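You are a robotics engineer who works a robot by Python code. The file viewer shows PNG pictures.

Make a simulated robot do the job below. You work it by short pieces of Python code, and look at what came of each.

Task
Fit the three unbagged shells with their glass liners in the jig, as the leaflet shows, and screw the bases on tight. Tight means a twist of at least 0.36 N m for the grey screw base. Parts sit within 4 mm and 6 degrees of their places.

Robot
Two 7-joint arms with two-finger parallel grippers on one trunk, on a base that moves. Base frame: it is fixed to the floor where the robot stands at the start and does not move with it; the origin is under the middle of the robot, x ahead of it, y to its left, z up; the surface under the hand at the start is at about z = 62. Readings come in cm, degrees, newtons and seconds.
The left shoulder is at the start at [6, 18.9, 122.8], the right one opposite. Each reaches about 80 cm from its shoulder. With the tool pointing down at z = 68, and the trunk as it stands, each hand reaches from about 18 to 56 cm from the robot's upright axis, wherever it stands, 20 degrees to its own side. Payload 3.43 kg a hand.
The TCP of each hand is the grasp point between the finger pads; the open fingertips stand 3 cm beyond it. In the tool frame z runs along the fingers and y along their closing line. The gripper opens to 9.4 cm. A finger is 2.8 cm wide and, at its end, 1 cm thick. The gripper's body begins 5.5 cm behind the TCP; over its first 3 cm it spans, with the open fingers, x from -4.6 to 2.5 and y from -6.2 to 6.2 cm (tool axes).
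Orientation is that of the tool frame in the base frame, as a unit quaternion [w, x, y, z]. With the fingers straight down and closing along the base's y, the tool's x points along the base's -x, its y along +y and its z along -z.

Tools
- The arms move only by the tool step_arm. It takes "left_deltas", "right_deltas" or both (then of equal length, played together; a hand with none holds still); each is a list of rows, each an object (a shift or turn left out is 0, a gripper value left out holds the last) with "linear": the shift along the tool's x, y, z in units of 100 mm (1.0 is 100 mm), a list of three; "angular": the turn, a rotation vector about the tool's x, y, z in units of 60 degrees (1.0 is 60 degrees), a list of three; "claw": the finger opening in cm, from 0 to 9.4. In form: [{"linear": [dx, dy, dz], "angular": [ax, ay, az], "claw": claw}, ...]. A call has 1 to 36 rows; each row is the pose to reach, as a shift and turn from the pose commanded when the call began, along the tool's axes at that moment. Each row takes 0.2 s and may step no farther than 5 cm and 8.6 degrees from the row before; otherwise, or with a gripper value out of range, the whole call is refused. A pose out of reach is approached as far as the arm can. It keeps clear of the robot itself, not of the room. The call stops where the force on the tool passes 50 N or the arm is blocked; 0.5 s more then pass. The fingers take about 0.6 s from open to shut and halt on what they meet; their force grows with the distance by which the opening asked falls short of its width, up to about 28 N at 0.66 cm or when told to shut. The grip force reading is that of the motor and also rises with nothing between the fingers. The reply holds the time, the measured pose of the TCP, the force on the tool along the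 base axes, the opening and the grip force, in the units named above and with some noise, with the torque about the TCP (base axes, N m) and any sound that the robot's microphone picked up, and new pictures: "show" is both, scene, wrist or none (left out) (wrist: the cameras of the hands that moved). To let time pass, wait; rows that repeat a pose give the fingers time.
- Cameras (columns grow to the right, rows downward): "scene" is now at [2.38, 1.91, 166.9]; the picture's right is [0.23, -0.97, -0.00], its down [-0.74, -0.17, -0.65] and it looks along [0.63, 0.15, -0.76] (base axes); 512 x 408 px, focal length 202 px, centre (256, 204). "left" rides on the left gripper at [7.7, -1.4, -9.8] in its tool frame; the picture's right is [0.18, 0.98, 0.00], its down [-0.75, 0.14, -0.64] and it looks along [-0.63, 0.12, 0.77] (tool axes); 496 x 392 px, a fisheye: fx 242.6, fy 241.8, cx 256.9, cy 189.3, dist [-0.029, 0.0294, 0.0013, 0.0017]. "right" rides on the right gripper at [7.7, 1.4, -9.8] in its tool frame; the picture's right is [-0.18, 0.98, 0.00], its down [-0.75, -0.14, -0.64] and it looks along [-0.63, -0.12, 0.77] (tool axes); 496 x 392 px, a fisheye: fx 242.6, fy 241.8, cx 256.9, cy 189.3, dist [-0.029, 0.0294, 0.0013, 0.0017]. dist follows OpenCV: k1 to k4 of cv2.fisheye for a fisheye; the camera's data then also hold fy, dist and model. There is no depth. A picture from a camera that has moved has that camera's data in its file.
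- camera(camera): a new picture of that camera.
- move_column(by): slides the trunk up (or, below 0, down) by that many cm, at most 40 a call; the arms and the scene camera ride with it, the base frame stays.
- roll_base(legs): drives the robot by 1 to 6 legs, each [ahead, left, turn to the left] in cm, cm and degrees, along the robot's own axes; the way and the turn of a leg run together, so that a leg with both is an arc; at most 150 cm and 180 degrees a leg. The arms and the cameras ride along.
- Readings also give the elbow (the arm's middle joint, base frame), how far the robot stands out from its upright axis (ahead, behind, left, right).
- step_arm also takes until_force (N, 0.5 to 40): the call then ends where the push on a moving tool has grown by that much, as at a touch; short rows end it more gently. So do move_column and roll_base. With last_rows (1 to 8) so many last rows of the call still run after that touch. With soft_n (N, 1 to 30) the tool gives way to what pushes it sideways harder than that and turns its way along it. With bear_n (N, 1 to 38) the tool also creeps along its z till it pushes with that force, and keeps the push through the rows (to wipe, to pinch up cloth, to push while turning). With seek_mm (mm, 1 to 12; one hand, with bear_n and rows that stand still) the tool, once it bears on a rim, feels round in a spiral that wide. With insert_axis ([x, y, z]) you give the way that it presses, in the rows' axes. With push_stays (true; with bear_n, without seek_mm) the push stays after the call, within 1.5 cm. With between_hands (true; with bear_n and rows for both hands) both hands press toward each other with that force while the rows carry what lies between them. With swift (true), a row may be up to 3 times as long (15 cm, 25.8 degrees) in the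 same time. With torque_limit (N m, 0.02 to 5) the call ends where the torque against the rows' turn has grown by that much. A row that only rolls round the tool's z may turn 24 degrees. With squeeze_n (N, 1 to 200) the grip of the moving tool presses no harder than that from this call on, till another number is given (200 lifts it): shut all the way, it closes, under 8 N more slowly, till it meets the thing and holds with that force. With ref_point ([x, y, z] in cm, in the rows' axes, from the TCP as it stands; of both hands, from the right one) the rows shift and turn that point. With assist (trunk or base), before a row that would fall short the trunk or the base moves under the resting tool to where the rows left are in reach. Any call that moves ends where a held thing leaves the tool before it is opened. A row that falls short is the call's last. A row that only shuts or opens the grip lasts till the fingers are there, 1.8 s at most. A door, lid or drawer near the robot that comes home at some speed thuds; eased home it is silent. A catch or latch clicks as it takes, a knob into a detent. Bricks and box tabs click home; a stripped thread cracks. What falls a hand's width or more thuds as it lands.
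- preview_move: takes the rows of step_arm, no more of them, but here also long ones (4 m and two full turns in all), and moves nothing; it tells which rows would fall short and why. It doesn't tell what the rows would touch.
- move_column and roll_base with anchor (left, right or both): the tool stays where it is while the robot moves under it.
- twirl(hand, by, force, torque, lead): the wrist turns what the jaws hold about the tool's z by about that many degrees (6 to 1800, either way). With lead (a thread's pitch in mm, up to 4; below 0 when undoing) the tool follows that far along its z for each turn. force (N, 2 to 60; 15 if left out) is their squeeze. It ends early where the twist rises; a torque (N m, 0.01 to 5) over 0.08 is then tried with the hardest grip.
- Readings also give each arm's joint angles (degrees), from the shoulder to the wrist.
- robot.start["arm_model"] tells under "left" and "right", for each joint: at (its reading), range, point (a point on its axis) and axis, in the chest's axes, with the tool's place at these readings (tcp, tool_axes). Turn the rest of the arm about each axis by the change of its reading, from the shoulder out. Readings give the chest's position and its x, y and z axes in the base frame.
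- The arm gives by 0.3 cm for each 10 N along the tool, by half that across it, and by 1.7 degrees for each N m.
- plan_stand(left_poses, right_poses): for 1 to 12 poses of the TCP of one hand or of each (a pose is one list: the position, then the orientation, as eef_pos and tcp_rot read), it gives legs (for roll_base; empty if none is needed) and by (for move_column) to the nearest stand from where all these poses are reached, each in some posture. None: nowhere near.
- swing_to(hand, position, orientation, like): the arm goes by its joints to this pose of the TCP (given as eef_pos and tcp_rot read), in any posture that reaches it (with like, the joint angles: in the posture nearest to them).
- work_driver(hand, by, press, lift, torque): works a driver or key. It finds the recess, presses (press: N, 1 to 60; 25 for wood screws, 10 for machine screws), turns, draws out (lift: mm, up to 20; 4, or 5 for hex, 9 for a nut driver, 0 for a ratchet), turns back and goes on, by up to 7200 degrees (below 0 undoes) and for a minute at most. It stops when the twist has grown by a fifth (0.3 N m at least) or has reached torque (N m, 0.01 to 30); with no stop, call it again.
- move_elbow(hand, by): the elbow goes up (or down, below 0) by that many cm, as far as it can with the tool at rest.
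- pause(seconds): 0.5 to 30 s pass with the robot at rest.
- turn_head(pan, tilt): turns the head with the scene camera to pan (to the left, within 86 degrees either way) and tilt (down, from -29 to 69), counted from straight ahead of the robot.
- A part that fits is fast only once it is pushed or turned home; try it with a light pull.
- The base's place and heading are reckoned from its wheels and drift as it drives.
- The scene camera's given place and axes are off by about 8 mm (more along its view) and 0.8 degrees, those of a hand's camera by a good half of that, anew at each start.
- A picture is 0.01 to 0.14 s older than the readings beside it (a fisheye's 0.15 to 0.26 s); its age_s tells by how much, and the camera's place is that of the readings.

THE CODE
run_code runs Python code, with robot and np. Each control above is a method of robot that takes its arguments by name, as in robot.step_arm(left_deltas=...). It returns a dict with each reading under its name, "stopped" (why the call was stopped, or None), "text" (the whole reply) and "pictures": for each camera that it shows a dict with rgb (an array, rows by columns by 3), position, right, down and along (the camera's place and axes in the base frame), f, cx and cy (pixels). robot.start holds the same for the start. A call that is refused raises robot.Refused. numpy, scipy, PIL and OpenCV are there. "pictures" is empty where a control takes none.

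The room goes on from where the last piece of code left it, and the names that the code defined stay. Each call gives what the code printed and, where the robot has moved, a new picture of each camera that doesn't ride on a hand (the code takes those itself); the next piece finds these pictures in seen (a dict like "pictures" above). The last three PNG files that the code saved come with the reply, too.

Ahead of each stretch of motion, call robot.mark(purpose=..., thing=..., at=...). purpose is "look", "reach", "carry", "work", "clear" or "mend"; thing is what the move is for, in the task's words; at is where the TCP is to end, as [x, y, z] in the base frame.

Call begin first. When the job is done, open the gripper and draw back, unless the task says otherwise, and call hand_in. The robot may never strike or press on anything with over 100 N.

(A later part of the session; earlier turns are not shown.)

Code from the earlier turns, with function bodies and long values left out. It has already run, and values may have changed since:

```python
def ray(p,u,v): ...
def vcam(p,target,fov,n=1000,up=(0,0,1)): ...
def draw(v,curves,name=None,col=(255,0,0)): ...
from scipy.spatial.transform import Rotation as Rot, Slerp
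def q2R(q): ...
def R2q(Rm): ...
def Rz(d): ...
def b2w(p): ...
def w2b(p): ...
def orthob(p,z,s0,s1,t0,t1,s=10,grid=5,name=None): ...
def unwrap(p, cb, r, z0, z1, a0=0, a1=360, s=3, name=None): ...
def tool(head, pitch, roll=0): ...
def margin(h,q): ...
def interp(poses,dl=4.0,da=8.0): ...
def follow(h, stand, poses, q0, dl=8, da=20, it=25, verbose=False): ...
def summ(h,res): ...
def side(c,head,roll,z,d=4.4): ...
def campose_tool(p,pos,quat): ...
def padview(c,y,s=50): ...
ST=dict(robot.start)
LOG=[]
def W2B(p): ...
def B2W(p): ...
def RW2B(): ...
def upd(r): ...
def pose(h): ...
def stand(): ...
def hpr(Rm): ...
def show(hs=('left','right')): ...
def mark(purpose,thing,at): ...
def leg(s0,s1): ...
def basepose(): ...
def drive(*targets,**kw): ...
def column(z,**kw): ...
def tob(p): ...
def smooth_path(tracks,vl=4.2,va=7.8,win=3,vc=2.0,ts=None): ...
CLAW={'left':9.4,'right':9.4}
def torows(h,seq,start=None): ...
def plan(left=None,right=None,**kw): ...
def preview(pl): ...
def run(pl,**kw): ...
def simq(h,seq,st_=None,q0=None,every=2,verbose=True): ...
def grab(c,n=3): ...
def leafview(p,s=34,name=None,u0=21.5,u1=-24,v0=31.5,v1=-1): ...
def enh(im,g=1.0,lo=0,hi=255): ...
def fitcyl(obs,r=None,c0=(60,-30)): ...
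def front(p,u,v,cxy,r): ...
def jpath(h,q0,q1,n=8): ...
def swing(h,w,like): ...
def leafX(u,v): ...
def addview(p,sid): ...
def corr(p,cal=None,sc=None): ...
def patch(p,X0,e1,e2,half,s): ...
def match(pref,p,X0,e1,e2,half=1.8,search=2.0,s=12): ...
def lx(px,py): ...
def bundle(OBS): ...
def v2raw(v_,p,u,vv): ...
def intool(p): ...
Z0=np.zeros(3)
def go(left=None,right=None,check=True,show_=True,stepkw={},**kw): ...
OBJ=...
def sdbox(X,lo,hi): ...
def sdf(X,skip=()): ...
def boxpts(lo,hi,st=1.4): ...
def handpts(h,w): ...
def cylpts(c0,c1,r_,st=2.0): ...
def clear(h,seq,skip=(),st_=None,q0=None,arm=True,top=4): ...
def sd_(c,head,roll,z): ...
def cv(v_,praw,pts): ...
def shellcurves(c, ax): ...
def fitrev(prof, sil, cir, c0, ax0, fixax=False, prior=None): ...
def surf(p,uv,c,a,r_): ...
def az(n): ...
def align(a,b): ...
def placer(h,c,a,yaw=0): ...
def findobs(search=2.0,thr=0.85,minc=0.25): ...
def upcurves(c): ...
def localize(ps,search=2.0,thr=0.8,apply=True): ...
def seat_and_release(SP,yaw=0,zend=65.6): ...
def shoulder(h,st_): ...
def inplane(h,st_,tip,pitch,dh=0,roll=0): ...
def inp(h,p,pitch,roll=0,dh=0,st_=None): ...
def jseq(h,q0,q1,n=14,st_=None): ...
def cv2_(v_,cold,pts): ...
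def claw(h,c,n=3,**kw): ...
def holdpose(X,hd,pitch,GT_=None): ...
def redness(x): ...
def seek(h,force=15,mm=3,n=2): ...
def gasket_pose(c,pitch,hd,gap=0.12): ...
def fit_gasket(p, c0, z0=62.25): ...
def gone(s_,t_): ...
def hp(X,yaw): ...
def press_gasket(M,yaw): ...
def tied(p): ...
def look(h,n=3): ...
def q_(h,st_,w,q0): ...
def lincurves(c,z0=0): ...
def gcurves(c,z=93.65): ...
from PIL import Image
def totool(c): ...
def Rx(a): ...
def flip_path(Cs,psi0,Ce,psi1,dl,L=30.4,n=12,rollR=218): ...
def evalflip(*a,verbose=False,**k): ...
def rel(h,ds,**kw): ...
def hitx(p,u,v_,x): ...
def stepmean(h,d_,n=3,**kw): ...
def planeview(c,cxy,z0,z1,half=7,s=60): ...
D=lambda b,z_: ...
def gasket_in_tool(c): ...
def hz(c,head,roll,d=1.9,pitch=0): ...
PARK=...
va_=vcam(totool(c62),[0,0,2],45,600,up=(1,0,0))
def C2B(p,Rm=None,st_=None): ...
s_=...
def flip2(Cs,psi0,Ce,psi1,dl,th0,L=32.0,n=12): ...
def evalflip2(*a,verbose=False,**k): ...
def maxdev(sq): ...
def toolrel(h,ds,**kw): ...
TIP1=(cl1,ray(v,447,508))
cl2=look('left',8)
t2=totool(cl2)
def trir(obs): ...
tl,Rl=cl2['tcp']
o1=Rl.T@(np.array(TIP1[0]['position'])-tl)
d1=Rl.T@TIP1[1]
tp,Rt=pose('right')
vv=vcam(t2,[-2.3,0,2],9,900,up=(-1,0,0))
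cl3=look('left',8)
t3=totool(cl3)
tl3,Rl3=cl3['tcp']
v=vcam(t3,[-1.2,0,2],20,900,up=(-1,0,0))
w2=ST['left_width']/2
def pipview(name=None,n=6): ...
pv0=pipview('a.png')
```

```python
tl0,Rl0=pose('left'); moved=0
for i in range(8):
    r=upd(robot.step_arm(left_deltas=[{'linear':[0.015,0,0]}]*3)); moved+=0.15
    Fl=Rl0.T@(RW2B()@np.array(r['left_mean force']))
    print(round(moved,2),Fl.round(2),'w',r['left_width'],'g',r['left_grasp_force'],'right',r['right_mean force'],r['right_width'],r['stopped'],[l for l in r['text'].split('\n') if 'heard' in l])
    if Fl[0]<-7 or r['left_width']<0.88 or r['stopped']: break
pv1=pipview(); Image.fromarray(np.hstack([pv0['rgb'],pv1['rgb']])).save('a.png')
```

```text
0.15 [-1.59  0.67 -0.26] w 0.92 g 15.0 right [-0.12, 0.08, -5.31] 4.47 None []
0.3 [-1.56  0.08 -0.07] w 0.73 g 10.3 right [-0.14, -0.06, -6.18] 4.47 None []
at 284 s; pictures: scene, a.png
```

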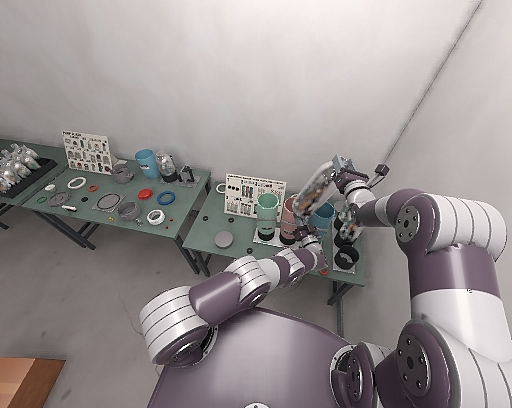

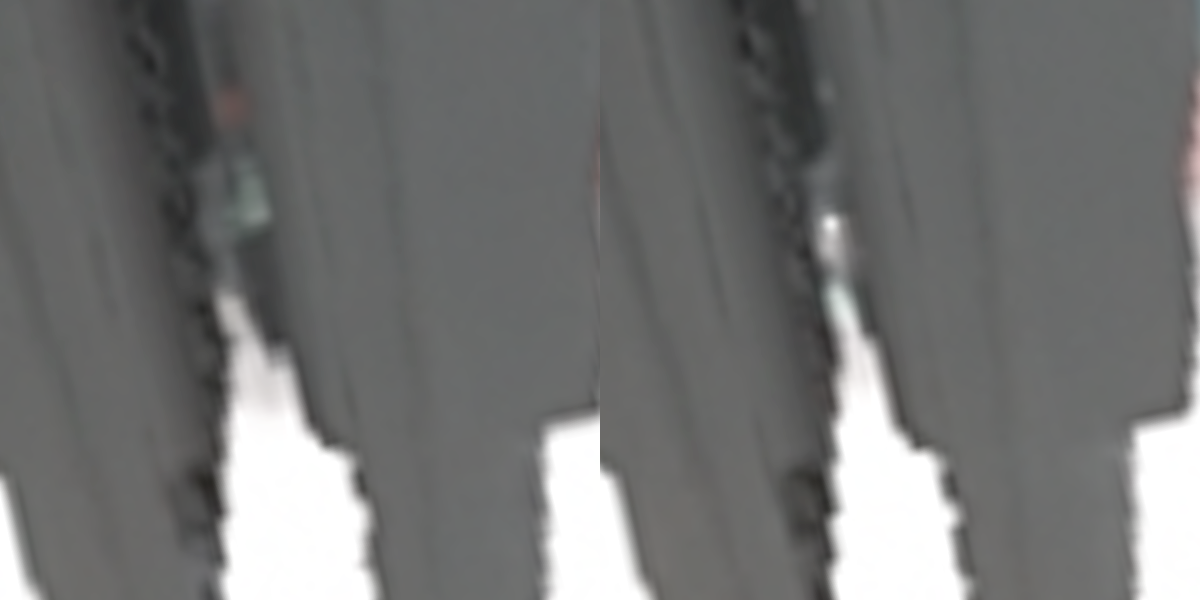

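```python
mark('mend','glass liner',pose('left')[0])
r=toolrel('left',[(0,0,0,1.3),(-0.15,0,0,1.3),(-0.3,0,0,1.3),(-0.45,0,0,1.3),(-0.45,0,0,1.3)]); print(ST['left_mean force'],ST['right_mean force'])
r=toolrel('left',[(0,0,0,0.0)]*3,squeeze_n=200); print(Rl0.T@(RW2B()@np.array(r['left_mean force'])))
moved=0
for i in range(10):
    r=upd(robot.step_arm(left_deltas=[{'linear':[0.012,0,0]}]*3)); moved+=0.12
    Fl=Rl0.T@(RW2B()@np.array(r['left_mean force']))
    Fr=Rl0.T@(RW2B()@np.array(r['right_mean force'])+[0,0,4.1])
    print(round(moved,2),Fl.round(2),Fr.round(2),'x',(Rl0.T@(pose('left')[0]-tl0))[0].round(2),'w',r['left_width'],'g',r['left_grasp_force'],r['right_width'],r['stopped'],[l for l in r['text'].split('\n') if 'heard' in l])
    if Fl[0]<-8 or r['left_width']<0.68 or r['stopped']: break
```

```text
t 285.0 stopped: None stand [-30.73 -26.84  -0.16 138.62]
  left [ 28.52 -30.57 108.43] [28.1, -5.2, 19.3] w 1.29 g 0.2 F [ 0.6  0.1 -1. ] T [-0.02 -0.02 -0.02] q [-42 100  13  29  71 -83 -54]
  > left joints allow a turn about the tool's z of: [120.0, -230.0]
[0.21, -0.43, 1.49] [-0.14, -0.06, -6.18]
t 286.6 stopped: None stand [-30.73 -26.84  -0.16 138.62]
  left [ 28.48 -30.64 108.4 ] [28.2, -4.9, 19.3] w 0.93 g 27.9 F [-1.1  2.   0. ] T [-0.04  0.06  0.01] q [-42 100  13  30  71 -83 -54]
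  > left joints allow a turn about the tool's z of: [120.0, -230.0]
[0.56625624 0.97626839 0.5067089 ]
0.12 [0.62 1.38 0.27] [-2.87  0.07  0.28] x 0.04 w 0.93 g 27.7 4.47 None []
0.24 [0.57 0.67 0.64] [-1.53 -0.16 -0.04] x 0.08 w 0.96 g 28.0 4.47 None []
0.36 [-2.15 -0.06 -0.07] [ 1.98 -0.21  0.35] x 0.14 w 0.96 g 28.0 4.47 None []
0.48 [-2.35  0.39 -0.25] [ 2.66 -0.22  0.21] x 0.15 w 0.83 g 28.0 4.47 None []
0.6 [-2.63  0.43  0.2 ] [ 2.05 -0.44 -0.39] x 0.4 w 0.69 g 27.9 4.47 None []
0.72 [-1.94  0.29 -0.32] [ 1.82 -0.34  0.09] x 0.55 w 0.6 g 27.7 4.47 None []
at 291 s; pictures: scene
```

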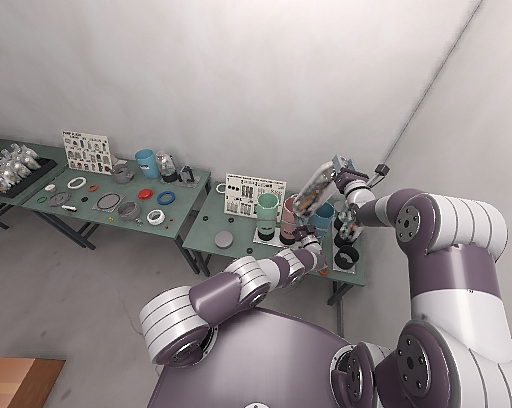

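```python
mark('mend','glass liner',pose('left')[0])
r=toolrel('left',[(0,0,0,1.3),(-0.25,0,0,1.3),(-0.55,0,0,1.3),(-0.8,0,0,1.3),(-0.85,0,0,1.3),(-0.85,0,0,0.0),(-0.85,0,0,0.0),(-0.85,0,0,0.0)],squeeze_n=20)
def chain():
    tl,Rl=pose('left'); tp,Rt=pose('right')
    Fl=RW2B()@np.array(ST.get('left_mean force',ST['left_wrist_force'])); Fr=RW2B()@np.array(ST.get('right_mean force',ST['right_wrist_force']))
    print('left F(tool)',(Rl.T@Fl).round(1),'right F(tool)',(Rt.T@Fr).round(1),'right T(tool)',(Rt.T@RW2B()@np.array(ST['right_torque'])).round(2),'sumF',(Fl+Fr).round(1),'left in right frame',(Rt.T@(tl-tp)).round(2),'w',ST['left_width'],ST['right_width'])
chain()
for L_ in LOG[-12:]:
    pl_=W2B(L_['left_eef_pos']); pr_=W2B(L_['right_eef_pos']); print(pl_.round(2),pr_.round(2))
```

```text
t 293.2 stopped: None stand [-30.74 -26.85  -0.16 138.62]
  left [ 28.52 -30.64 108.45] [28.3, -4.7, 19.1] w 0.94 g 16.8 F [ 0.2  2.  -0.6] T [-0.11  0.07  0.05] q [-42 100  14  30  72 -83 -54]
  > left joints allow a turn about the tool's z of: [120.0, -230.0]
left F(tool) [1.3 2.  1.1] right F(tool) [ 3.3  1.7 -0.3] right T(tool) [-0.02 -0.1  -0.23] sumF [ 0.2 -0.1  2. ] left in right frame [-32.35   0.75   0.35] w 0.94 4.45
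[ 28.31 -30.65 108.38] [ 30.48 -40.77 138.86]
[ 28.45 -30.68 108.22] [ 30.56 -40.72 138.76]
[ 28.51 -30.64 108.01] [ 30.55 -40.72 138.79]
[ 28.52 -30.57 108.43] [ 30.41 -40.81 138.97]
[ 28.48 -30.64 108.4 ] [ 30.38 -40.76 139.07]
[ 28.62 -30.69 108.3 ] [ 30.47 -40.83 138.82]
[ 28.46 -30.58 108.31] [ 30.45 -40.82 138.79]
[ 28.62 -30.55 108.24] [ 30.41 -40.63 138.81]
[ 28.45 -30.63 108.22] [ 30.41 -40.64 138.85]
[ 28.52 -30.51 107.98] [ 30.41 -40.64 138.86]
[ 28.43 -30.52 107.83] [ 30.5  -40.77 138.85]
[ 28.52 -30.64 108.45] [ 30.58 -40.78 139.11]
at 293 s; pictures: scene
```

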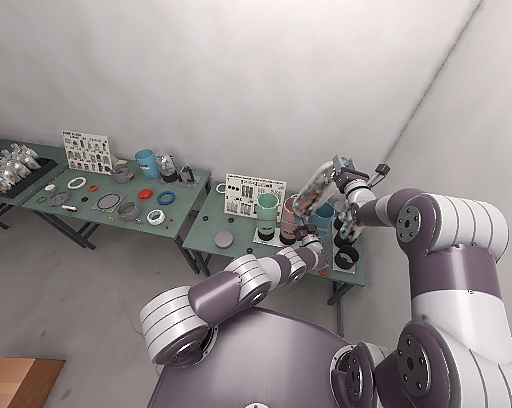

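```python
print(LOG[-1]['text'][:900])
r=upd(robot.pause(seconds=0.8)); chain(); print(r['text'][:700])
pv1=pipview('a.png'); cr1=look('right',4)
vb_=vcam(totool(cr1),[0,0,2],45,600,up=(1,0,0)); Image.fromarray(np.hstack([va_['rgb'],vb_['rgb']])).save('c.png')
```

```text
clock: 293.2
left_eef_pos: [39.04, -16.43, 108.45]
left_tcp_rot: [0.6, -0.189, 0.651, 0.425]
left_wrist_force: [-0.6, 1.9, -0.6]
left_mean force: [-1.13, 2.36, -0.47]
left_torque: [-0.13, 0.02, 0.05]
left_width: 0.94
left_grasp_force: 16.8
left_joint angles: [-42.3, 99.7, 13.5, 30.0, 71.6, -82.6, -53.8]
left_elbow: [7.95, -25.86, 126.32]
right_eef_pos: [44.93, -24.93, 139.11]
right_tcp_rot: [-0.339, 0.698, 0.106, 0.622]
right_wrist_force: [0.0, -1.7, 3.2]
right_mean force: [1.37, -2.39, 2.52]
right_torque: [-0.24, -0.06, 0.01]
right_width: 4.45
right_grasp_force: 28.3
right_joint angles: [-0.2, 5.1, 55.8, 83.7, -17.0, -56.1, -150.4]
right_elbow: [11.19, -44.77, 159.26]
left joints allow a turn about the tool's z of: [120.0, -230.0]
trunk travel left (down, up): [-95.9, 3.1]
robot x, y, heading: [-17.25, -36.24, 23.3]
stands out: [65.4, 25.3, 28.0, 25.7]
chest position: [-16.91, -36.3, 13
left F(tool) [1.9 2.  0.9] right F(tool) [ 3.9  1.1 -0.7] right T(tool) [-0.   -0.01 -0.23] sumF [-0.5  0.3  2.2] left in right frame [-32.34   0.76   0.44] w 0.94 4.45
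clock: 294.0
left_eef_pos: [39.06, -16.41, 108.46]
left_tcp_rot: [0.6, -0.189, 0.651, 0.425]
left_wrist_force: [-1.3, 2.1, -1.1]
left_mean force: [-1.35, 2.39, -1.07]
left_torque: [-0.11, 0.07, 0.05]
left_width: 0.94
left_grasp_force: 16.7
left_joint angles: [-42.3, 99.7, 13.5, 30.0, 71.6, -82.6, -53.8]
left_elbow: [7.95, -25.86, 126.32]
right_eef_pos: [44.93, -24.93, 139.11]
right_tcp_rot: [-0.34, 0.698, 0.107, 0.621]
right_wrist_force: [0.6, -2.1, 2.3]
right_mean force: [0.82, -2.31, 3.26]
right_torque: [-0.19, -0.13, 0.0]
right_width: 4.45
right_grasp_force: 27.6
right_joint angles: [-0.3, 5.1, 55.8, 83.7, -16.9, -56.2, -150.4]
right_elbow: [11.19, -44.77, 159.26]
trunk travel left (down,
at 294 s; pictures: scene, a.png, c.png
```

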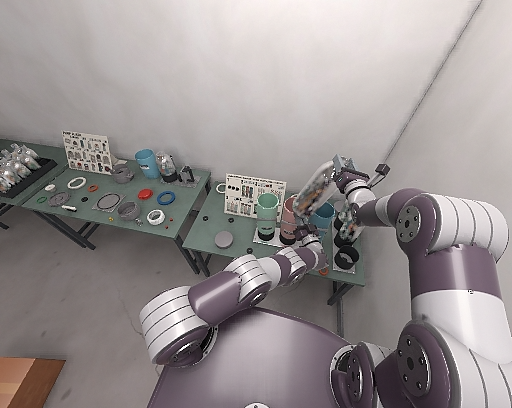

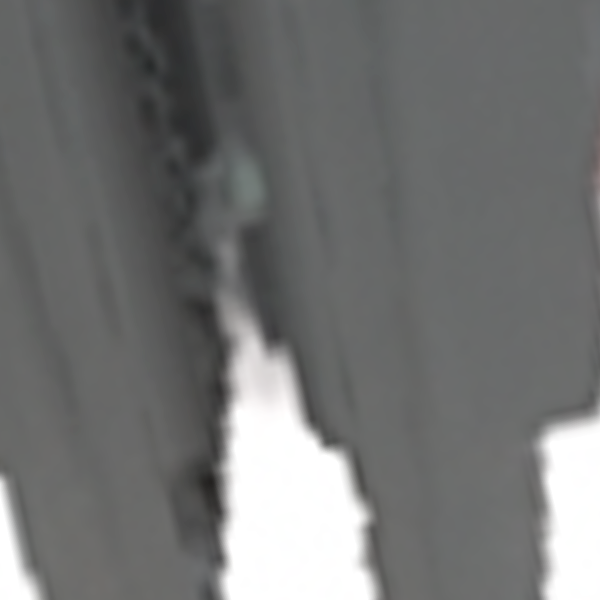

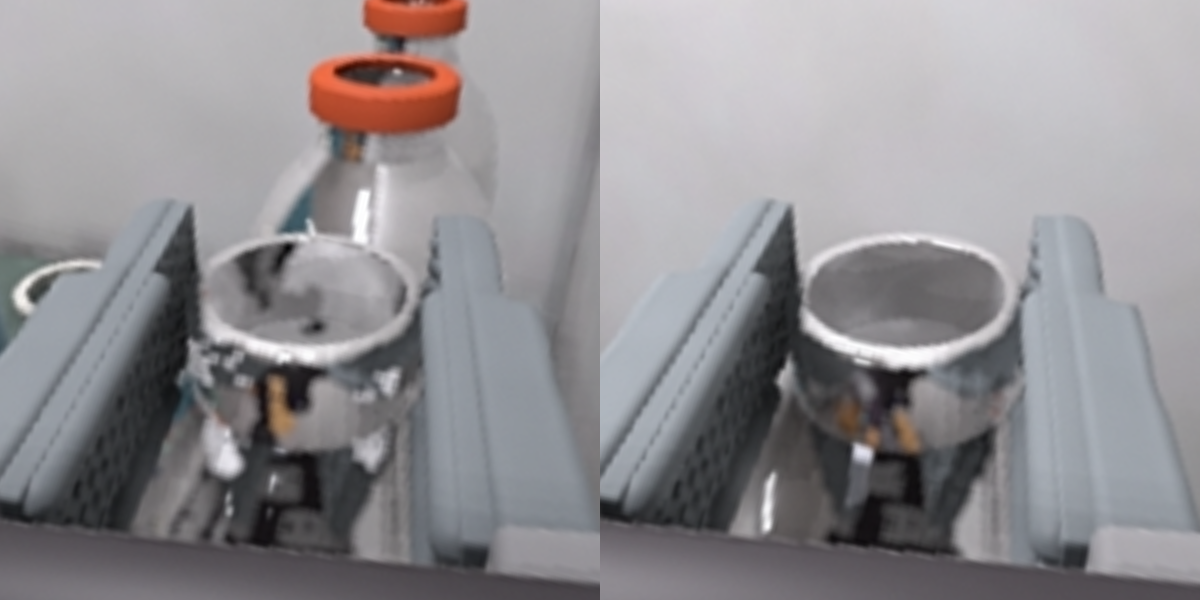

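```python
def make_flip(Ce,psi1,roll0,short=0.2):
    tp,Rt=pose('right'); tl,Rl=pose('left')
    RA=Rt@tool(0,0,roll0).T
    psi0=np.degrees(np.arctan2(RA[1,0],RA[0,0])); M_=Rz(-psi0)@RA; th0=np.degrees(np.arctan2(M_[2,1],M_[1,1]))
    A0=Rz(psi0)@Rx(th0); pr=tp+1.9*Rt[:,2]; pl_=tl+1.9*Rl[:,2]; C0=(pr+pl_)/2; ax=(pr-pl_)/np.linalg.norm(pr-pl_)
    # residual turn so that the liner's axis ends exactly vertical
    Mend=Rz(psi1)@Rx(180)@A0.T; a1=Mend@ax; fix=np.cross(a1,[0,0,-1.])
    def at(u):
        M_=Rot.from_rotvec(fix*u).as_matrix()@Rz(psi0+(psi1-psi0)*u)@Rx(th0+(180-th0)*u)@A0.T; C=C0*(1-u)+np.array(Ce)*u
        th=np.radians(th0+(180-th0)*u); sh=short*(np.cos(np.radians(th0))-np.cos(th))/(np.cos(np.radians(th0))+1)
        return (C+M_@(tp-C0),M_@Rt,None),(C+M_@(tl-C0+sh*ax),M_@Rl,None)
    print('psi0',round(psi0,1),'th0',round(th0,1),'C0',C0.round(1),'fix deg',np.degrees(np.linalg.norm(fix)).round(2))
    return at
def ease(u0,u1,n,r_=3):
    w_=np.minimum(np.minimum(np.arange(1,n+1),np.arange(n,0,-1))/(r_+0.5),1.0); return u0+(u1-u0)*np.cumsum(w_)/w_.sum()
def flipseg(at,u0,u1,n,pre=False,**kw):
    us=list(ease(u0,u1,n))+[u1]*(0 if pre else 2); s0=at(u0)
    rows=dict(right_deltas=torows('right',[at(u)[0] for u in us],s0[0][:2]),left_deltas=torows('left',[at(u)[1] for u in us],s0[1][:2]))
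    if pre: print(robot.preview_move(**rows)['text']); return
    r=upd(robot.step_arm(**rows,**kw)); show(); chain(); return r
ft=make_flip((28.5,-24.5,stand()[3]-15),-28,180)
flipseg(ft,0,1,30,pre=True)
for h,i in(('right',0),('left',1)): clear(h,[ft(u)[i] for u in np.linspace(0,1,20)],top=2)
mark('carry','glass liner',ft(1)[0][0])
r=flipseg(ft,0,0.44,14)
```

```text
psi0 14.2 th0 20.0 C0 [ 31.3 -35.  123.9] fix deg 0.94
every row is in reach
right clearance [(11.2, 'hand', 'pink', 18), (12.2, 'hand', 'mint', 19)]
   ik err 0.0 min margin 22 min|J6| 57 end q [-44  92  24  30  74 -80 -31]
left clearance [(10.7, 'hand', 'pink', 0), (13.4, 'hand', 'blue', 0)]
   ik err 0.0 min margin 16 min|J6| 65 end q [  -2   11   48   86  -46  -65 -156]
t 297.3 stopped: None stand [-30.78 -26.77  -0.16 138.73]
  left [ 29.76 -14.1  123.68] [-4.4, -15.4, 90.8] w 0.88 g 15.8 F [-0.8 -1.1 -2.9] T [ 0.06  0.06 -0.01] q [ -8  51  40  81   3 -98 -91]
  right [ 26.78 -46.29 123.57] [-4.8, -0.5, -88.7] w 4.45 g 28.4 F [ 0.6  0.8 -0.8] T [ 0.22 -0.01 -0.13] q [ -2  24  67  78   7 -79 -90]
  > left joints allow a turn about the tool's z of: [80.0, -260.0] / right joints allow a turn about the tool's z of: [260.0, -80.0]
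left F(tool) [-1.  -2.6 -1.3] right F(tool) [-1.   1.2  0.7] right T(tool) [-0.01  0.13  0.21] sumF [ 0.2  0.1 -4. ] left in right frame [-32.31   0.6    0.3 ] w 0.88 4.45
at 297 s; pictures: scene
```

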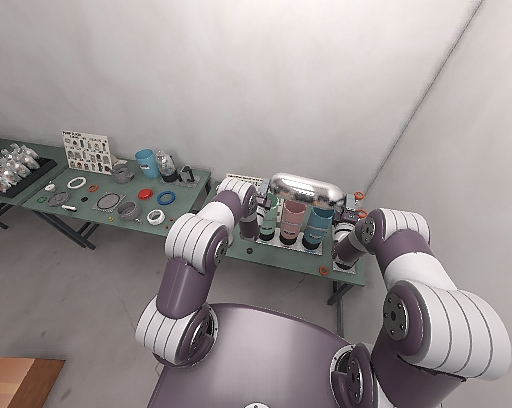

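```python
sflip=corr(grab('scene',8),sc=Z0); cflipL=look('left',4); cflipR=look('right',4)
def flipseg2(at,u0,u1,n,sh0,sh1,**kw):
    us=list(ease(u0,u1,n))+[u1]*2; s0=at(u0); rowsL=torows('left',[at(u)[1] for u in us],s0[1][:2])
    for i,(row,u) in enumerate(zip(rowsL,us)):
        sh=sh0*min(1,(i+1)/2)+(sh1-sh0)*(u-u0)/(u1-u0); d_=s0[1][1].T@at(u)[1][1]@np.array([-sh,0,0])/10
        row['linear']=[float(a+b) for a,b in zip(row['linear'],d_)]
    r=upd(robot.step_arm(right_deltas=torows('right',[at(u)[0] for u in us],s0[0][:2]),left_deltas=rowsL,**kw)); show(); chain(); return r
r=flipseg2(ft,0.44,0.75,11,0.3,0.5)
```

```text
t 300.1 stopped: None stand [-30.64 -26.83  -0.16 138.44]
  left [ 30.33 -16.62 135.57] [-28.6, -10.4, 141.6] w 0.85 g 16.1 F [0.7 2.9 0.4] T [0.03 0.01 0.04] q [   2   30   36   91  -30  -81 -131]
  right [ 24.11 -36.6  111.02] [-17.8, -0.2, -39.2] w 4.45 g 27.9 F [-0.6 -2.6 -4.5] T [ 0.28  0.03 -0.12] q [-28  55  64  51  46 -84 -46]
  > left joints allow a turn about the tool's z of: [40.0, -300.0] / right joints allow a turn about the tool's z of: [230.0, -130.0]
left F(tool) [ 1.1 -1.8 -1.2] right F(tool) [5.  0.9 0.6] right T(tool) [0.02 0.17 0.25] sumF [-0.2 -0.1 -4.9] left in right frame [-32.25   0.7   -0.09] w 0.85 4.45
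at 300 s; pictures: scene
```

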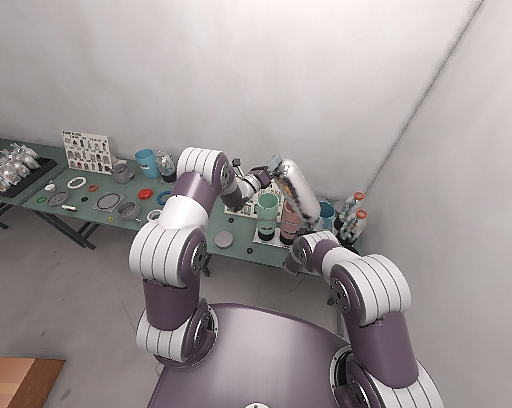

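```python
r=flipseg2(ft,0.75,1.0,10,0.2,0.4)
tp,Rt=pose('right'); tl,Rl=pose('left')
print('neck',(tp+1.9*Rt[:,2]).round(2),'pip',(tl+1.9*Rl[:,2]).round(2))
cA=look('left',4); cB=look('right',4)
Image.fromarray(np.hstack([cA['rgb'],cB['rgb']]).astype('uint8')).resize((1488,588),Image.LANCZOS).save('a.png')
v=vcam(sflip,[28.3,-30,123.6],30,1100); draw(v,[],'b.png')
```

```text
t 302.6 stopped: None stand [-30.65 -26.78  -0.16 138.44]
  left [ 26.71 -23.6  139.36] [-42.7, -1.3, -179.2] w 0.8 g 14.8 F [0.7 0.3 3.4] T [-0.07 -0.03  0.06] q [  -2   18   36   95  -44  -68 -160]
  right [ 26.68 -23.47 107.2 ] [-28.1, -0.1, 1.0] w 4.45 g 28.2 F [-0.3 -0.4 -8.1] T [ 0.3   0.17 -0.02] q [-44  91  32  20  75 -79 -34]
  > left joints allow a turn about the tool's z of: [10.0, -330.0] / right joints allow a turn about the tool's z of: [210.0, -140.0]
left F(tool) [ 3.8 -0.2 -0.6] right F(tool) [ 7.6 -0.6  0.5] right T(tool) [0.03 0.29 0.19] sumF [-0.1 -0.1 -3.9] left in right frame [-32.16   0.45   0.16] w 0.8 4.45
neck [ 28.36 -24.37 107.2 ] pip [ 28.11 -24.89 139.4 ]
at 303 s; pictures: scene, a.png, b.png
```

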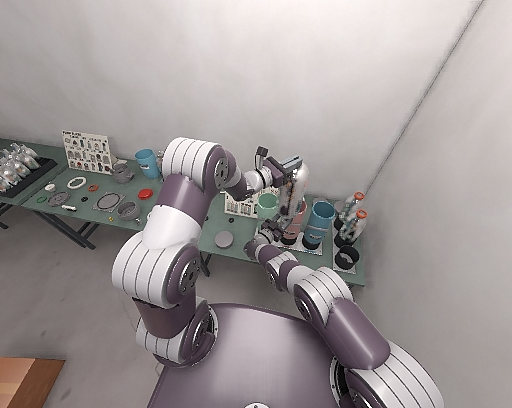

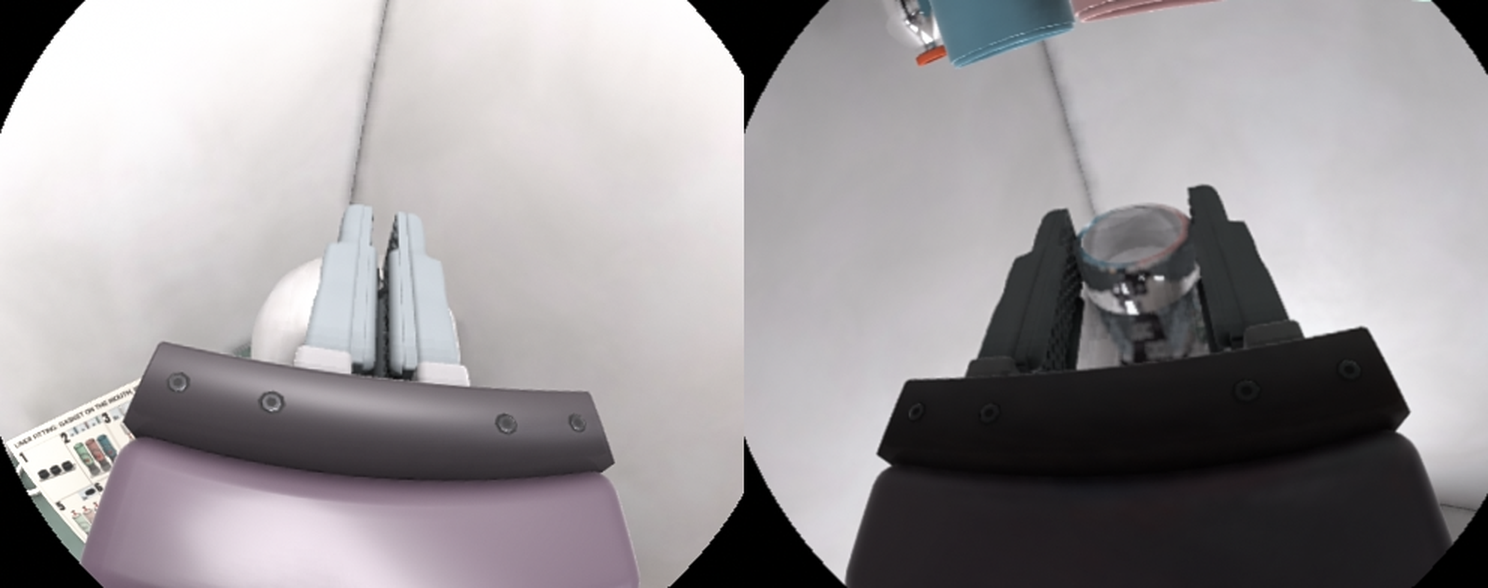

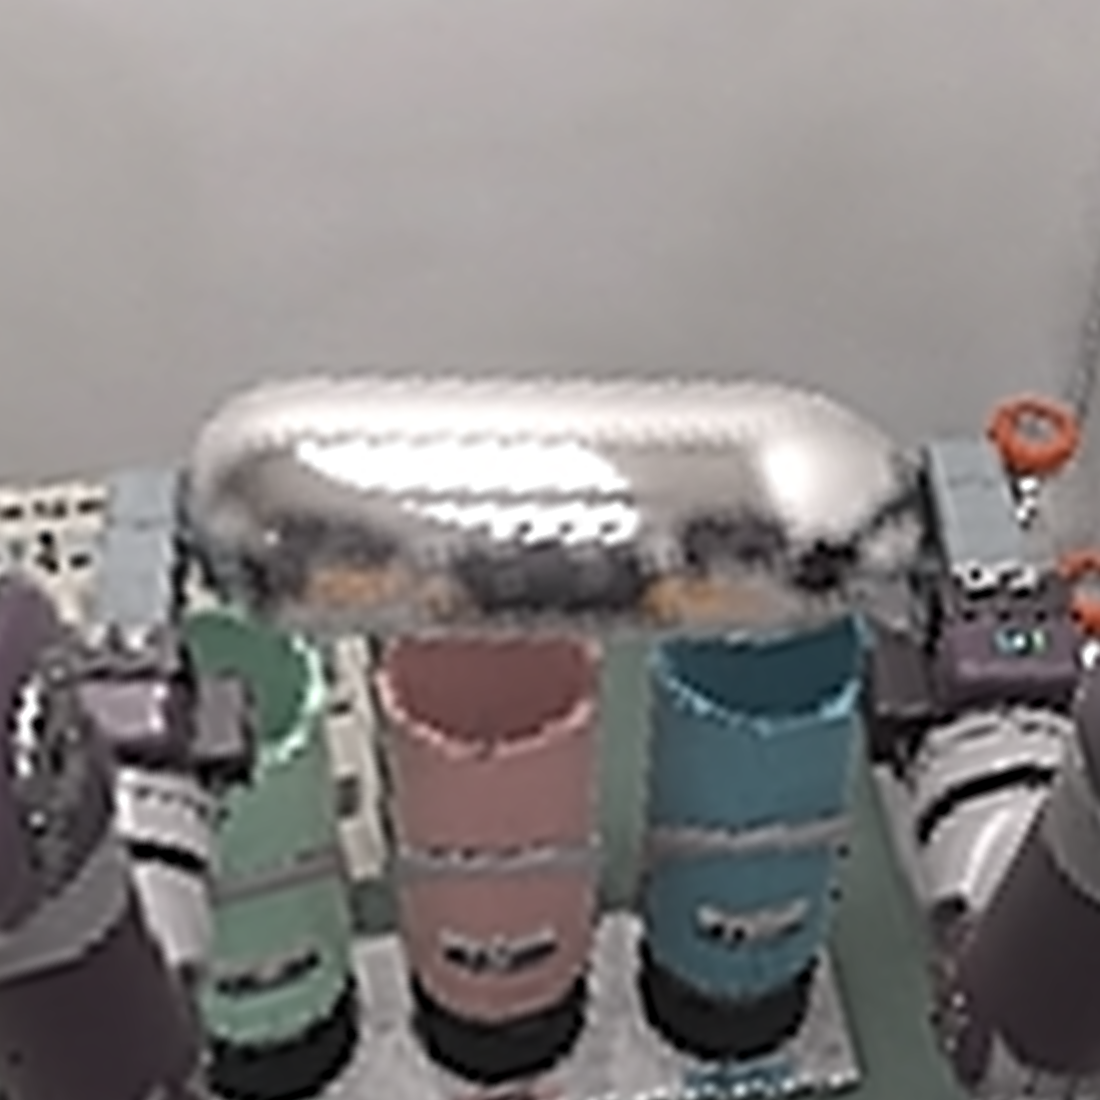

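```python
r=toolrel('left',[(0,0,0,1.3),(-0.15,0,0,1.3),(-0.3,0,0,1.3),(-0.3,0,0,0.0),(-0.3,0,0,0.0),(-0.3,0,0,0.0)],squeeze_n=10); chain()
tp,Rt=pose('right'); mark('carry','glass liner',[tp[0],tp[1],65.45])
r=column(stand()[3]-(tp[2]-65.5)); ST.pop('left_mean force',None); ST.pop('right_mean force',None); show(); chain()
cB=look('right',4); s_=corr(grab('scene',4),sc=Z0)
Image.fromarray(cB['rgb'].astype('uint8')).resize((992,784),Image.LANCZOS).save('a.png')
draw(vcam(s_,[28,-25,78],45,900),[],'b.png')
```

```text
t 304.8 stopped: None stand [-30.66 -26.77  -0.16 138.44]
  left [ 26.95 -23.47 139.1 ] [-43.1, -1.7, -178.7] w 0.96 g 16.1 F [0.1 0.3 8.2] T [-0.06 -0.06  0.07] q [  -2   18   36   95  -44  -69 -161]
  > left joints allow a turn about the tool's z of: [10.0, -330.0]
left F(tool) [ 8.6 -0.2  0.4] right F(tool) [12.6 -0.3 -0.5] right T(tool) [0.04 0.18 0.07] sumF [-0.3 -0.1 -4. ] left in right frame [-32.09   0.52   0.33] w 0.96 4.45
Traceback (most recent call last):
  File "code150", line 3, in <module>
    r=column(stand()[3]-(tp[2]-65.5)); ST.pop('left_mean force',None); ST.pop('right_mean force',None); show(); chain()
  File "code16", line 35, in column
    def column(z,**kw): return upd(robot.move_column(by=float(z-stand()[3]),**kw))
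                                   ~~~~~~~~~~~~~~~~~^^^^^^^^^^^^^^^^^^^^^^^^^^^^^
Refused: -41.5 is not a number from -40 to 40
at 305 s; pictures: scene
```

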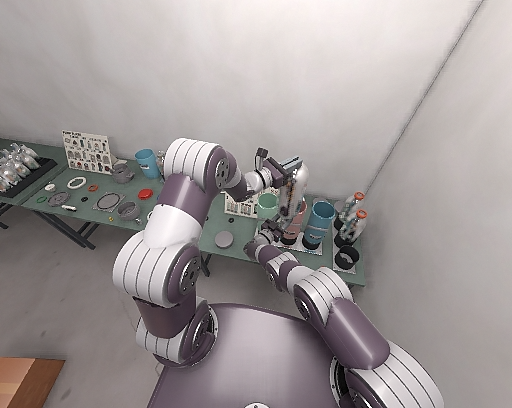

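```python
r=column(stand()[3]-39.99); ST.pop('left_mean force',None); ST.pop('right_mean force',None); show(); chain()
cB=look('right',4); s_=corr(grab('scene',4),sc=Z0)
Image.fromarray(cB['rgb'].astype('uint8')).resize((992,784),Image.LANCZOS).save('a.png')
draw(vcam(s_,[28,-25,78],45,900),[],'b.png')
```

```text
t 311.2 stopped: None stand [-30.89 -26.7   -0.16  99.  ]
  left [ 26.79 -23.46  99.09] [-42.9, -1.7, -178.9] w 0.95 g 15.1 F [ 0.1 -0.3  7.7] T [-0.07 -0.11  0.03] q [  -2   18   38   94  -44  -69 -161]
  right [ 26.67 -23.53  67.2 ] [-28.1, -0.4, 0.8] w 4.45 g 28.2 F [  0.3  -0.  -11.3] T [ 0.2   0.16 -0.02] q [-44  92  32  19  75 -79 -35]
left F(tool) [ 7.7 -0.   0.5] right F(tool) [11.3 -0.   0.2] right T(tool) [0.02 0.24 0.1 ] sumF [ 0.4 -0.3 -3.6] left in right frame [-31.88   0.58   0.28] w 0.95 4.45
at 311 s; pictures: scene, a.png, b.png
```

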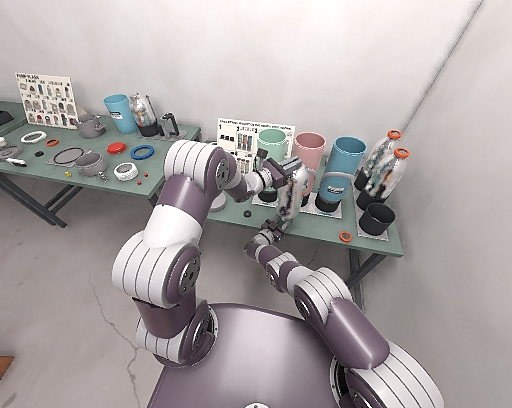

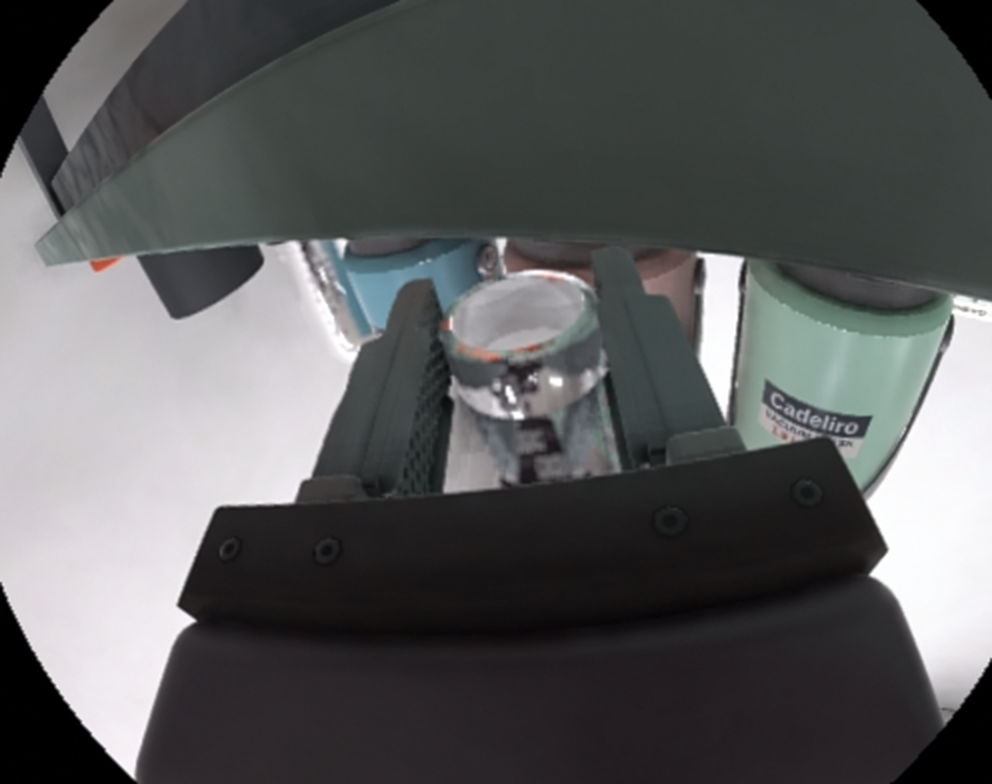

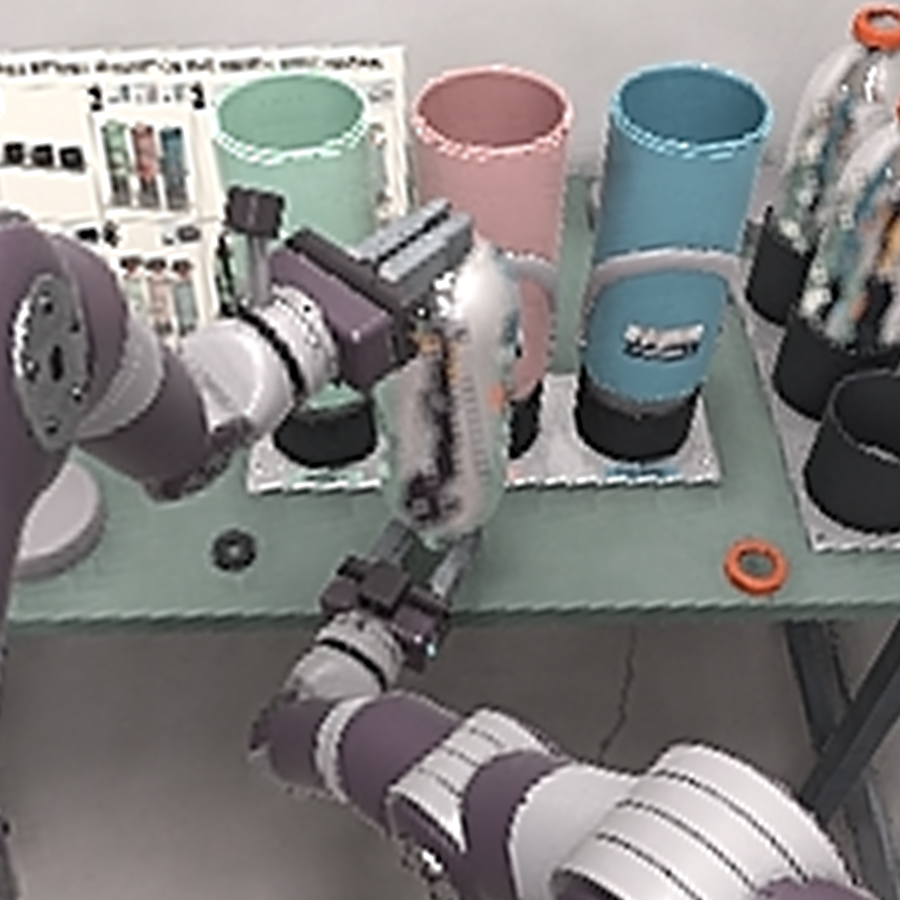

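```python
def sink(w): return 0.15+(w/2-2.28)/0.684
def both(dR,dL,cR=None,cL=None,**kw):
    """bench-frame shifts for both hands, from the commanded poses"""
    out={}
    for h,ds,cs_ in(('right',dR,cR),('left',dL,cL)):
        Rt=pose(h)[1]; rows=[]
        for i,d_ in enumerate(ds):
            row={'linear':[float(x) for x in Rt.T@np.array(d_,float)/10]}
            if cs_ is not None: row['claw']=float(cs_[i]); CLAW[h]=cs_[i]
            rows.append(row)
        out[h+'_deltas']=rows
    ST.pop('left_mean force',None); ST.pop('right_mean force',None)
    r=upd(robot.step_arm(**out,**kw)); show(); return r
ws=[4.55+0.34*i for i in range(0,7)]+[6.59]*2
dz=[1.75*min(1,(i+1)/6) for i in range(len(ws))]
r=both([(0,0,-z_) for z_ in dz],[(0,0,-z_-sink(w_)+0.05) for z_,w_ in zip(dz,ws)],cR=ws); chain()
cB2=look('right',4)
va_=vcam(totool(cB),[0,0,2],50,600,up=(1,0,0)); vb_=vcam(totool(cB2),[0,0,2],50,600,up=(1,0,0))
Image.fromarray(np.hstack([enh(va_['rgb'],0.7),enh(vb_['rgb'],0.7)])).save('a.png')
```

```text
t 313.4 stopped: None stand [-30.88 -26.71  -0.16  99.  ]
  left [ 26.74 -23.29  95.79] [-42.9, -1.8, -178.8] w 0.85 g 11.2 F [0.6 0.7 9.9] T [-0.09 -0.08 -0.01] q [  -2   22   40   92  -43  -72 -164]
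  right [ 26.66 -23.48  65.17] [-28.2, -0.2, 0.3] w 6.69 g 3.0 F [ 0.6  0.3 -8. ] T [ 0.19  0.2  -0.06] q [-44 101  24  16  75 -79 -37]
  > left joints allow a turn about the tool's z of: [10.0, -340.0] / right joints allow a turn about the tool's z of: [210.0, -140.0]
left F(tool) [ 9.6 -0.2  0.3] right F(tool) [ 8.  -0.1  0.1] right T(tool) [0.06 0.27 0.08] sumF [ 0.  -0.1  1.6] left in right frame [-30.62   0.39   0.1 ] w 0.85 6.69
at 313 s; pictures: scene, a.png
```

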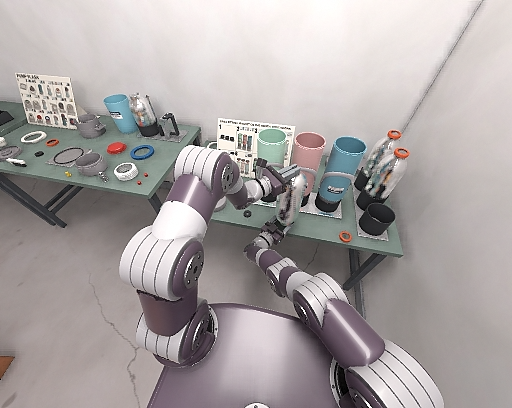

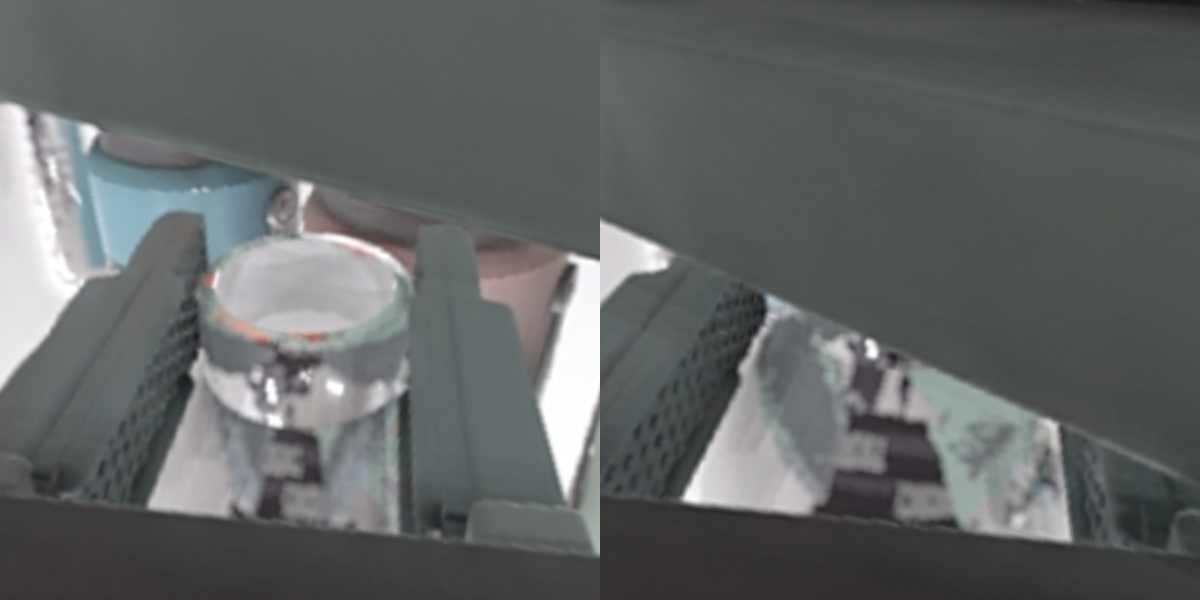

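```python
ws=[6.95,7.3,7.65,8.0,8.35,8.7,9.05,9.4,9.4,9.4]
dl=[min(1.25,0.88*(sink(w_)-sink(6.6))) for w_ in ws]
r=both([(0,0,0)]*len(ws),[(0,0,-z_) for z_ in dl],cR=ws); chain()
s_=corr(grab('scene',4),sc=Z0); draw(vcam(s_,[28,-25,72],30,900),[],'b.png')
```

```text
t 316.2 stopped: None stand [-31.06 -26.72  -0.16  99.06]
  left [ 26.84 -23.56  94.72] [-42.9, -2.4, -178.9] w 0.64 g 24.0 F [ 0.8  1.4 14.1] T [-0.17 -0.19  0.01] q [  -2   24   41   90  -42  -73 -165]
  right [ 26.86 -23.8   65.29] [-28.3, -0.8, 0.5] w 9.4 g 0.1 F [0.7 0.  0.5] T [ 0.01  0.02 -0.02] q [-43 101  24  16  75 -79 -37]
  > left joints allow a turn about the tool's z of: [10.0, -340.0] / right joints allow a turn about the tool's z of: [210.0, -140.0]
left F(tool) [13.7 -1.1  0.1] right F(tool) [ 0.  -0.1  0.2] right T(tool) [ 0.02  0.02 -0.  ] sumF [ 0.3  0.8 13.7] left in right frame [-29.43   0.47   0.28] w 0.64 9.4
at 316 s; pictures: scene, b.png
```

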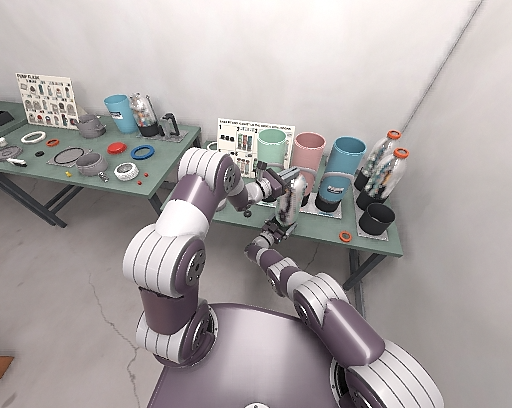

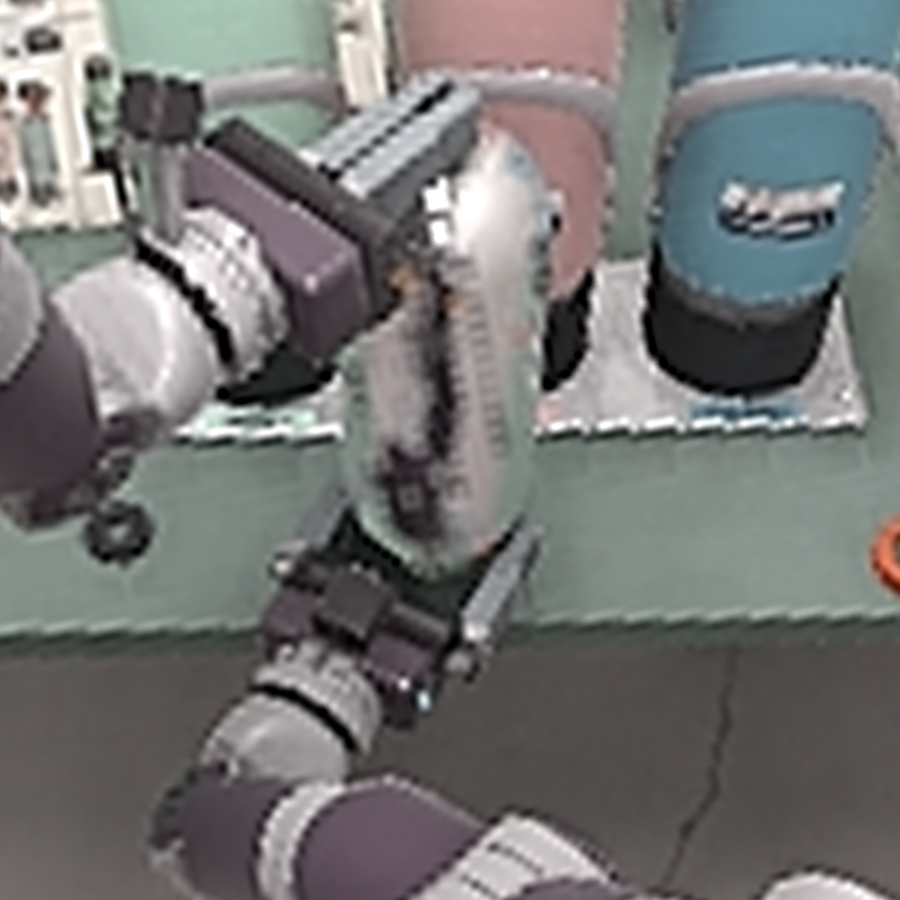

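```python
tl,Rl=pose('left'); PIP=tl+1.9*Rl[:,2]; print(PIP)
# turn about the pip by -11 deg while the fingers are loose; keep the commanded height
rows=[]
for i,(a_,c_) in enumerate([(0,1.1),(0,1.5),(-3,1.5),(-7,1.5),(-11,1.5),(-11,0.0),(-11,0.0),(-11,0.0)]):
    Rn=Rz(a_)@Rl; pn=PIP-1.9*Rn[:,2]+[0,0,0.05*min(i,2)]; rows.append((pn,Rn,c_))
r=upd(robot.step_arm(left_deltas=torows('left',rows),squeeze_n=5)); CLAW['left']=0.0; show()
s_=corr(grab('scene',6),sc=Z0); print(fit_gasket(s_,PARK),PARK)
tp,Rt=pose('right'); f=Rt[:,2].copy(); f[2]=0
OBJ['liner1']=(28.4,-24.6,5.25,69,93.5); OBJ['l1cone']=(28.4,-24.6,4.2,62.2,69)
W=[(tp-6.5*f+[0,0,0.2],Rt,9.4),(*hz([21.8,-32,65.6],-18,0),8),(*hz([23,-48,65.2],-3,0),7),(*hz([25.3,-52.37,64.5],0,0),7),(*hz([*PARK,63.75],0,0),7)]
pl=plan(right=W,vl=[2.5,4,4.2,3,1.5],win=2); clear('right',pl['right'],top=5); print(robot.preview_move(right_deltas=torows('right',pl['right']))['text'])
```

```text
[ 28.2334728  -24.85334191  94.79794328]
t 319.4 stopped: None stand [-30.9  -26.64  -0.16  98.9 ]
  left [ 26.9  -23.32  94.39] [-54.1, -1.3, -179.6] w 0.95 g 14.0 F [ 0.7 -0.1  4.8] T [-0.02  0.02  0.  ] q [   2   29   38   84  -59  -75 -156]
  right [ 26.87 -23.76  65.28] [-28.3, -0.9, 0.6] w 9.4 g 0.2 F [-0.5  0.2  0.3] T [ 0.    0.03 -0.02] q [-43 101  24  16  75 -79 -37]
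  > left joints allow a turn about the tool's z of: [20.0, -330.0]
gasket [ 2.708e+01 -5.222e+01  3.000e-02] rms px 0.2
[ 27.07639524 -52.22436042] [ 27.29108372 -52.37184645]
right clearance [(-0.6, 'hand', 'l1cone', 5), (0.1, 'hand', 'table', 14), (2.0, 'hand', 'liner1', 3), (4.7, 'wrist', 'table', 0), (5.0, 'hand', 'rack1', 14)]
   ik err 0.0 min margin 18 min|J6| 80 end q [ 13  75  52  49 -13 -87   1]
every row is in reach
at 319 s; pictures: scene
```

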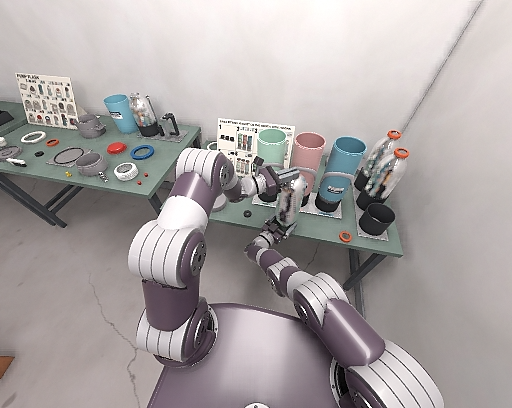

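```python
PARK=np.array([27.25,-52.33])
W=[(tp-4*f+[0,0,0.1],Rt,9.4),(tp-7.5*f+[-1.0,-1.5,0.2],tool(-24,0,0),8.5),(*hz([19.6,-31,65.6],-15,0),7.5),(*hz([22.5,-48,65.2],-3,0),7),(*hz([25.3,-52.33,64.5],0,0),7),(*hz([*PARK,63.75],0,0),7)]
VL=[2.5,3,4,4.2,3,1.5]
pl=plan(right=W,vl=VL,win=2); clear('right',pl['right'][2:],top=4)
mark('reach','orange gasket',W[-1][0])
r=go(right=W,vl=VL,win=2,stepkw=dict(squeeze_n=200)); show(['left'])
c_=look('right',4); s_=corr(grab('scene',4),sc=Z0)
va_=vcam(c_,[*PARK,63.3],45,700); vb_=vcam(s_,[*PARK,63],16,700)
Image.fromarray(np.hstack([enh(va_['rgb'],0.8),vb_['rgb']])).save('a.png')
```

```text
right clearance [(0.1, 'hand', 'table', 12), (1.3, 'hand', 'l1cone', 0), (2.2, 'hand', 'liner1', 3), (5.0, 'hand', 'rack1', 12)]
   ik err 0.0 min margin 19 min|J6| 83 end q [ 13  74  56  46 -13 -86   1]
t 323.0 stopped: None stand [-31.01 -26.88  -0.17  98.72]
  right [ 25.44 -52.4   63.97] [0.1, 0.3, -0.3] w 7.02 g 0.1 F [0.1 0.5 0.4] T [0.02 0.   0.02] q [ 12  70  67  35 -13 -81   2]
  > right joints allow a turn about the tool's z of: [170.0, -170.0]
t 323.0 stopped: None stand [-31.01 -26.88  -0.17  98.72]
  left [ 27.01 -23.24  94.45] [-54.1, -1.4, -179.4] w 0.95 g 13.9 F [0.3 0.2 3.9] T [-0.03 -0.01 -0.01] q [   2   29   37   84  -59  -75 -156]
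  > right joints allow a turn about the tool's z of: [170.0, -170.0]
at 323 s; pictures: scene, a.png
```

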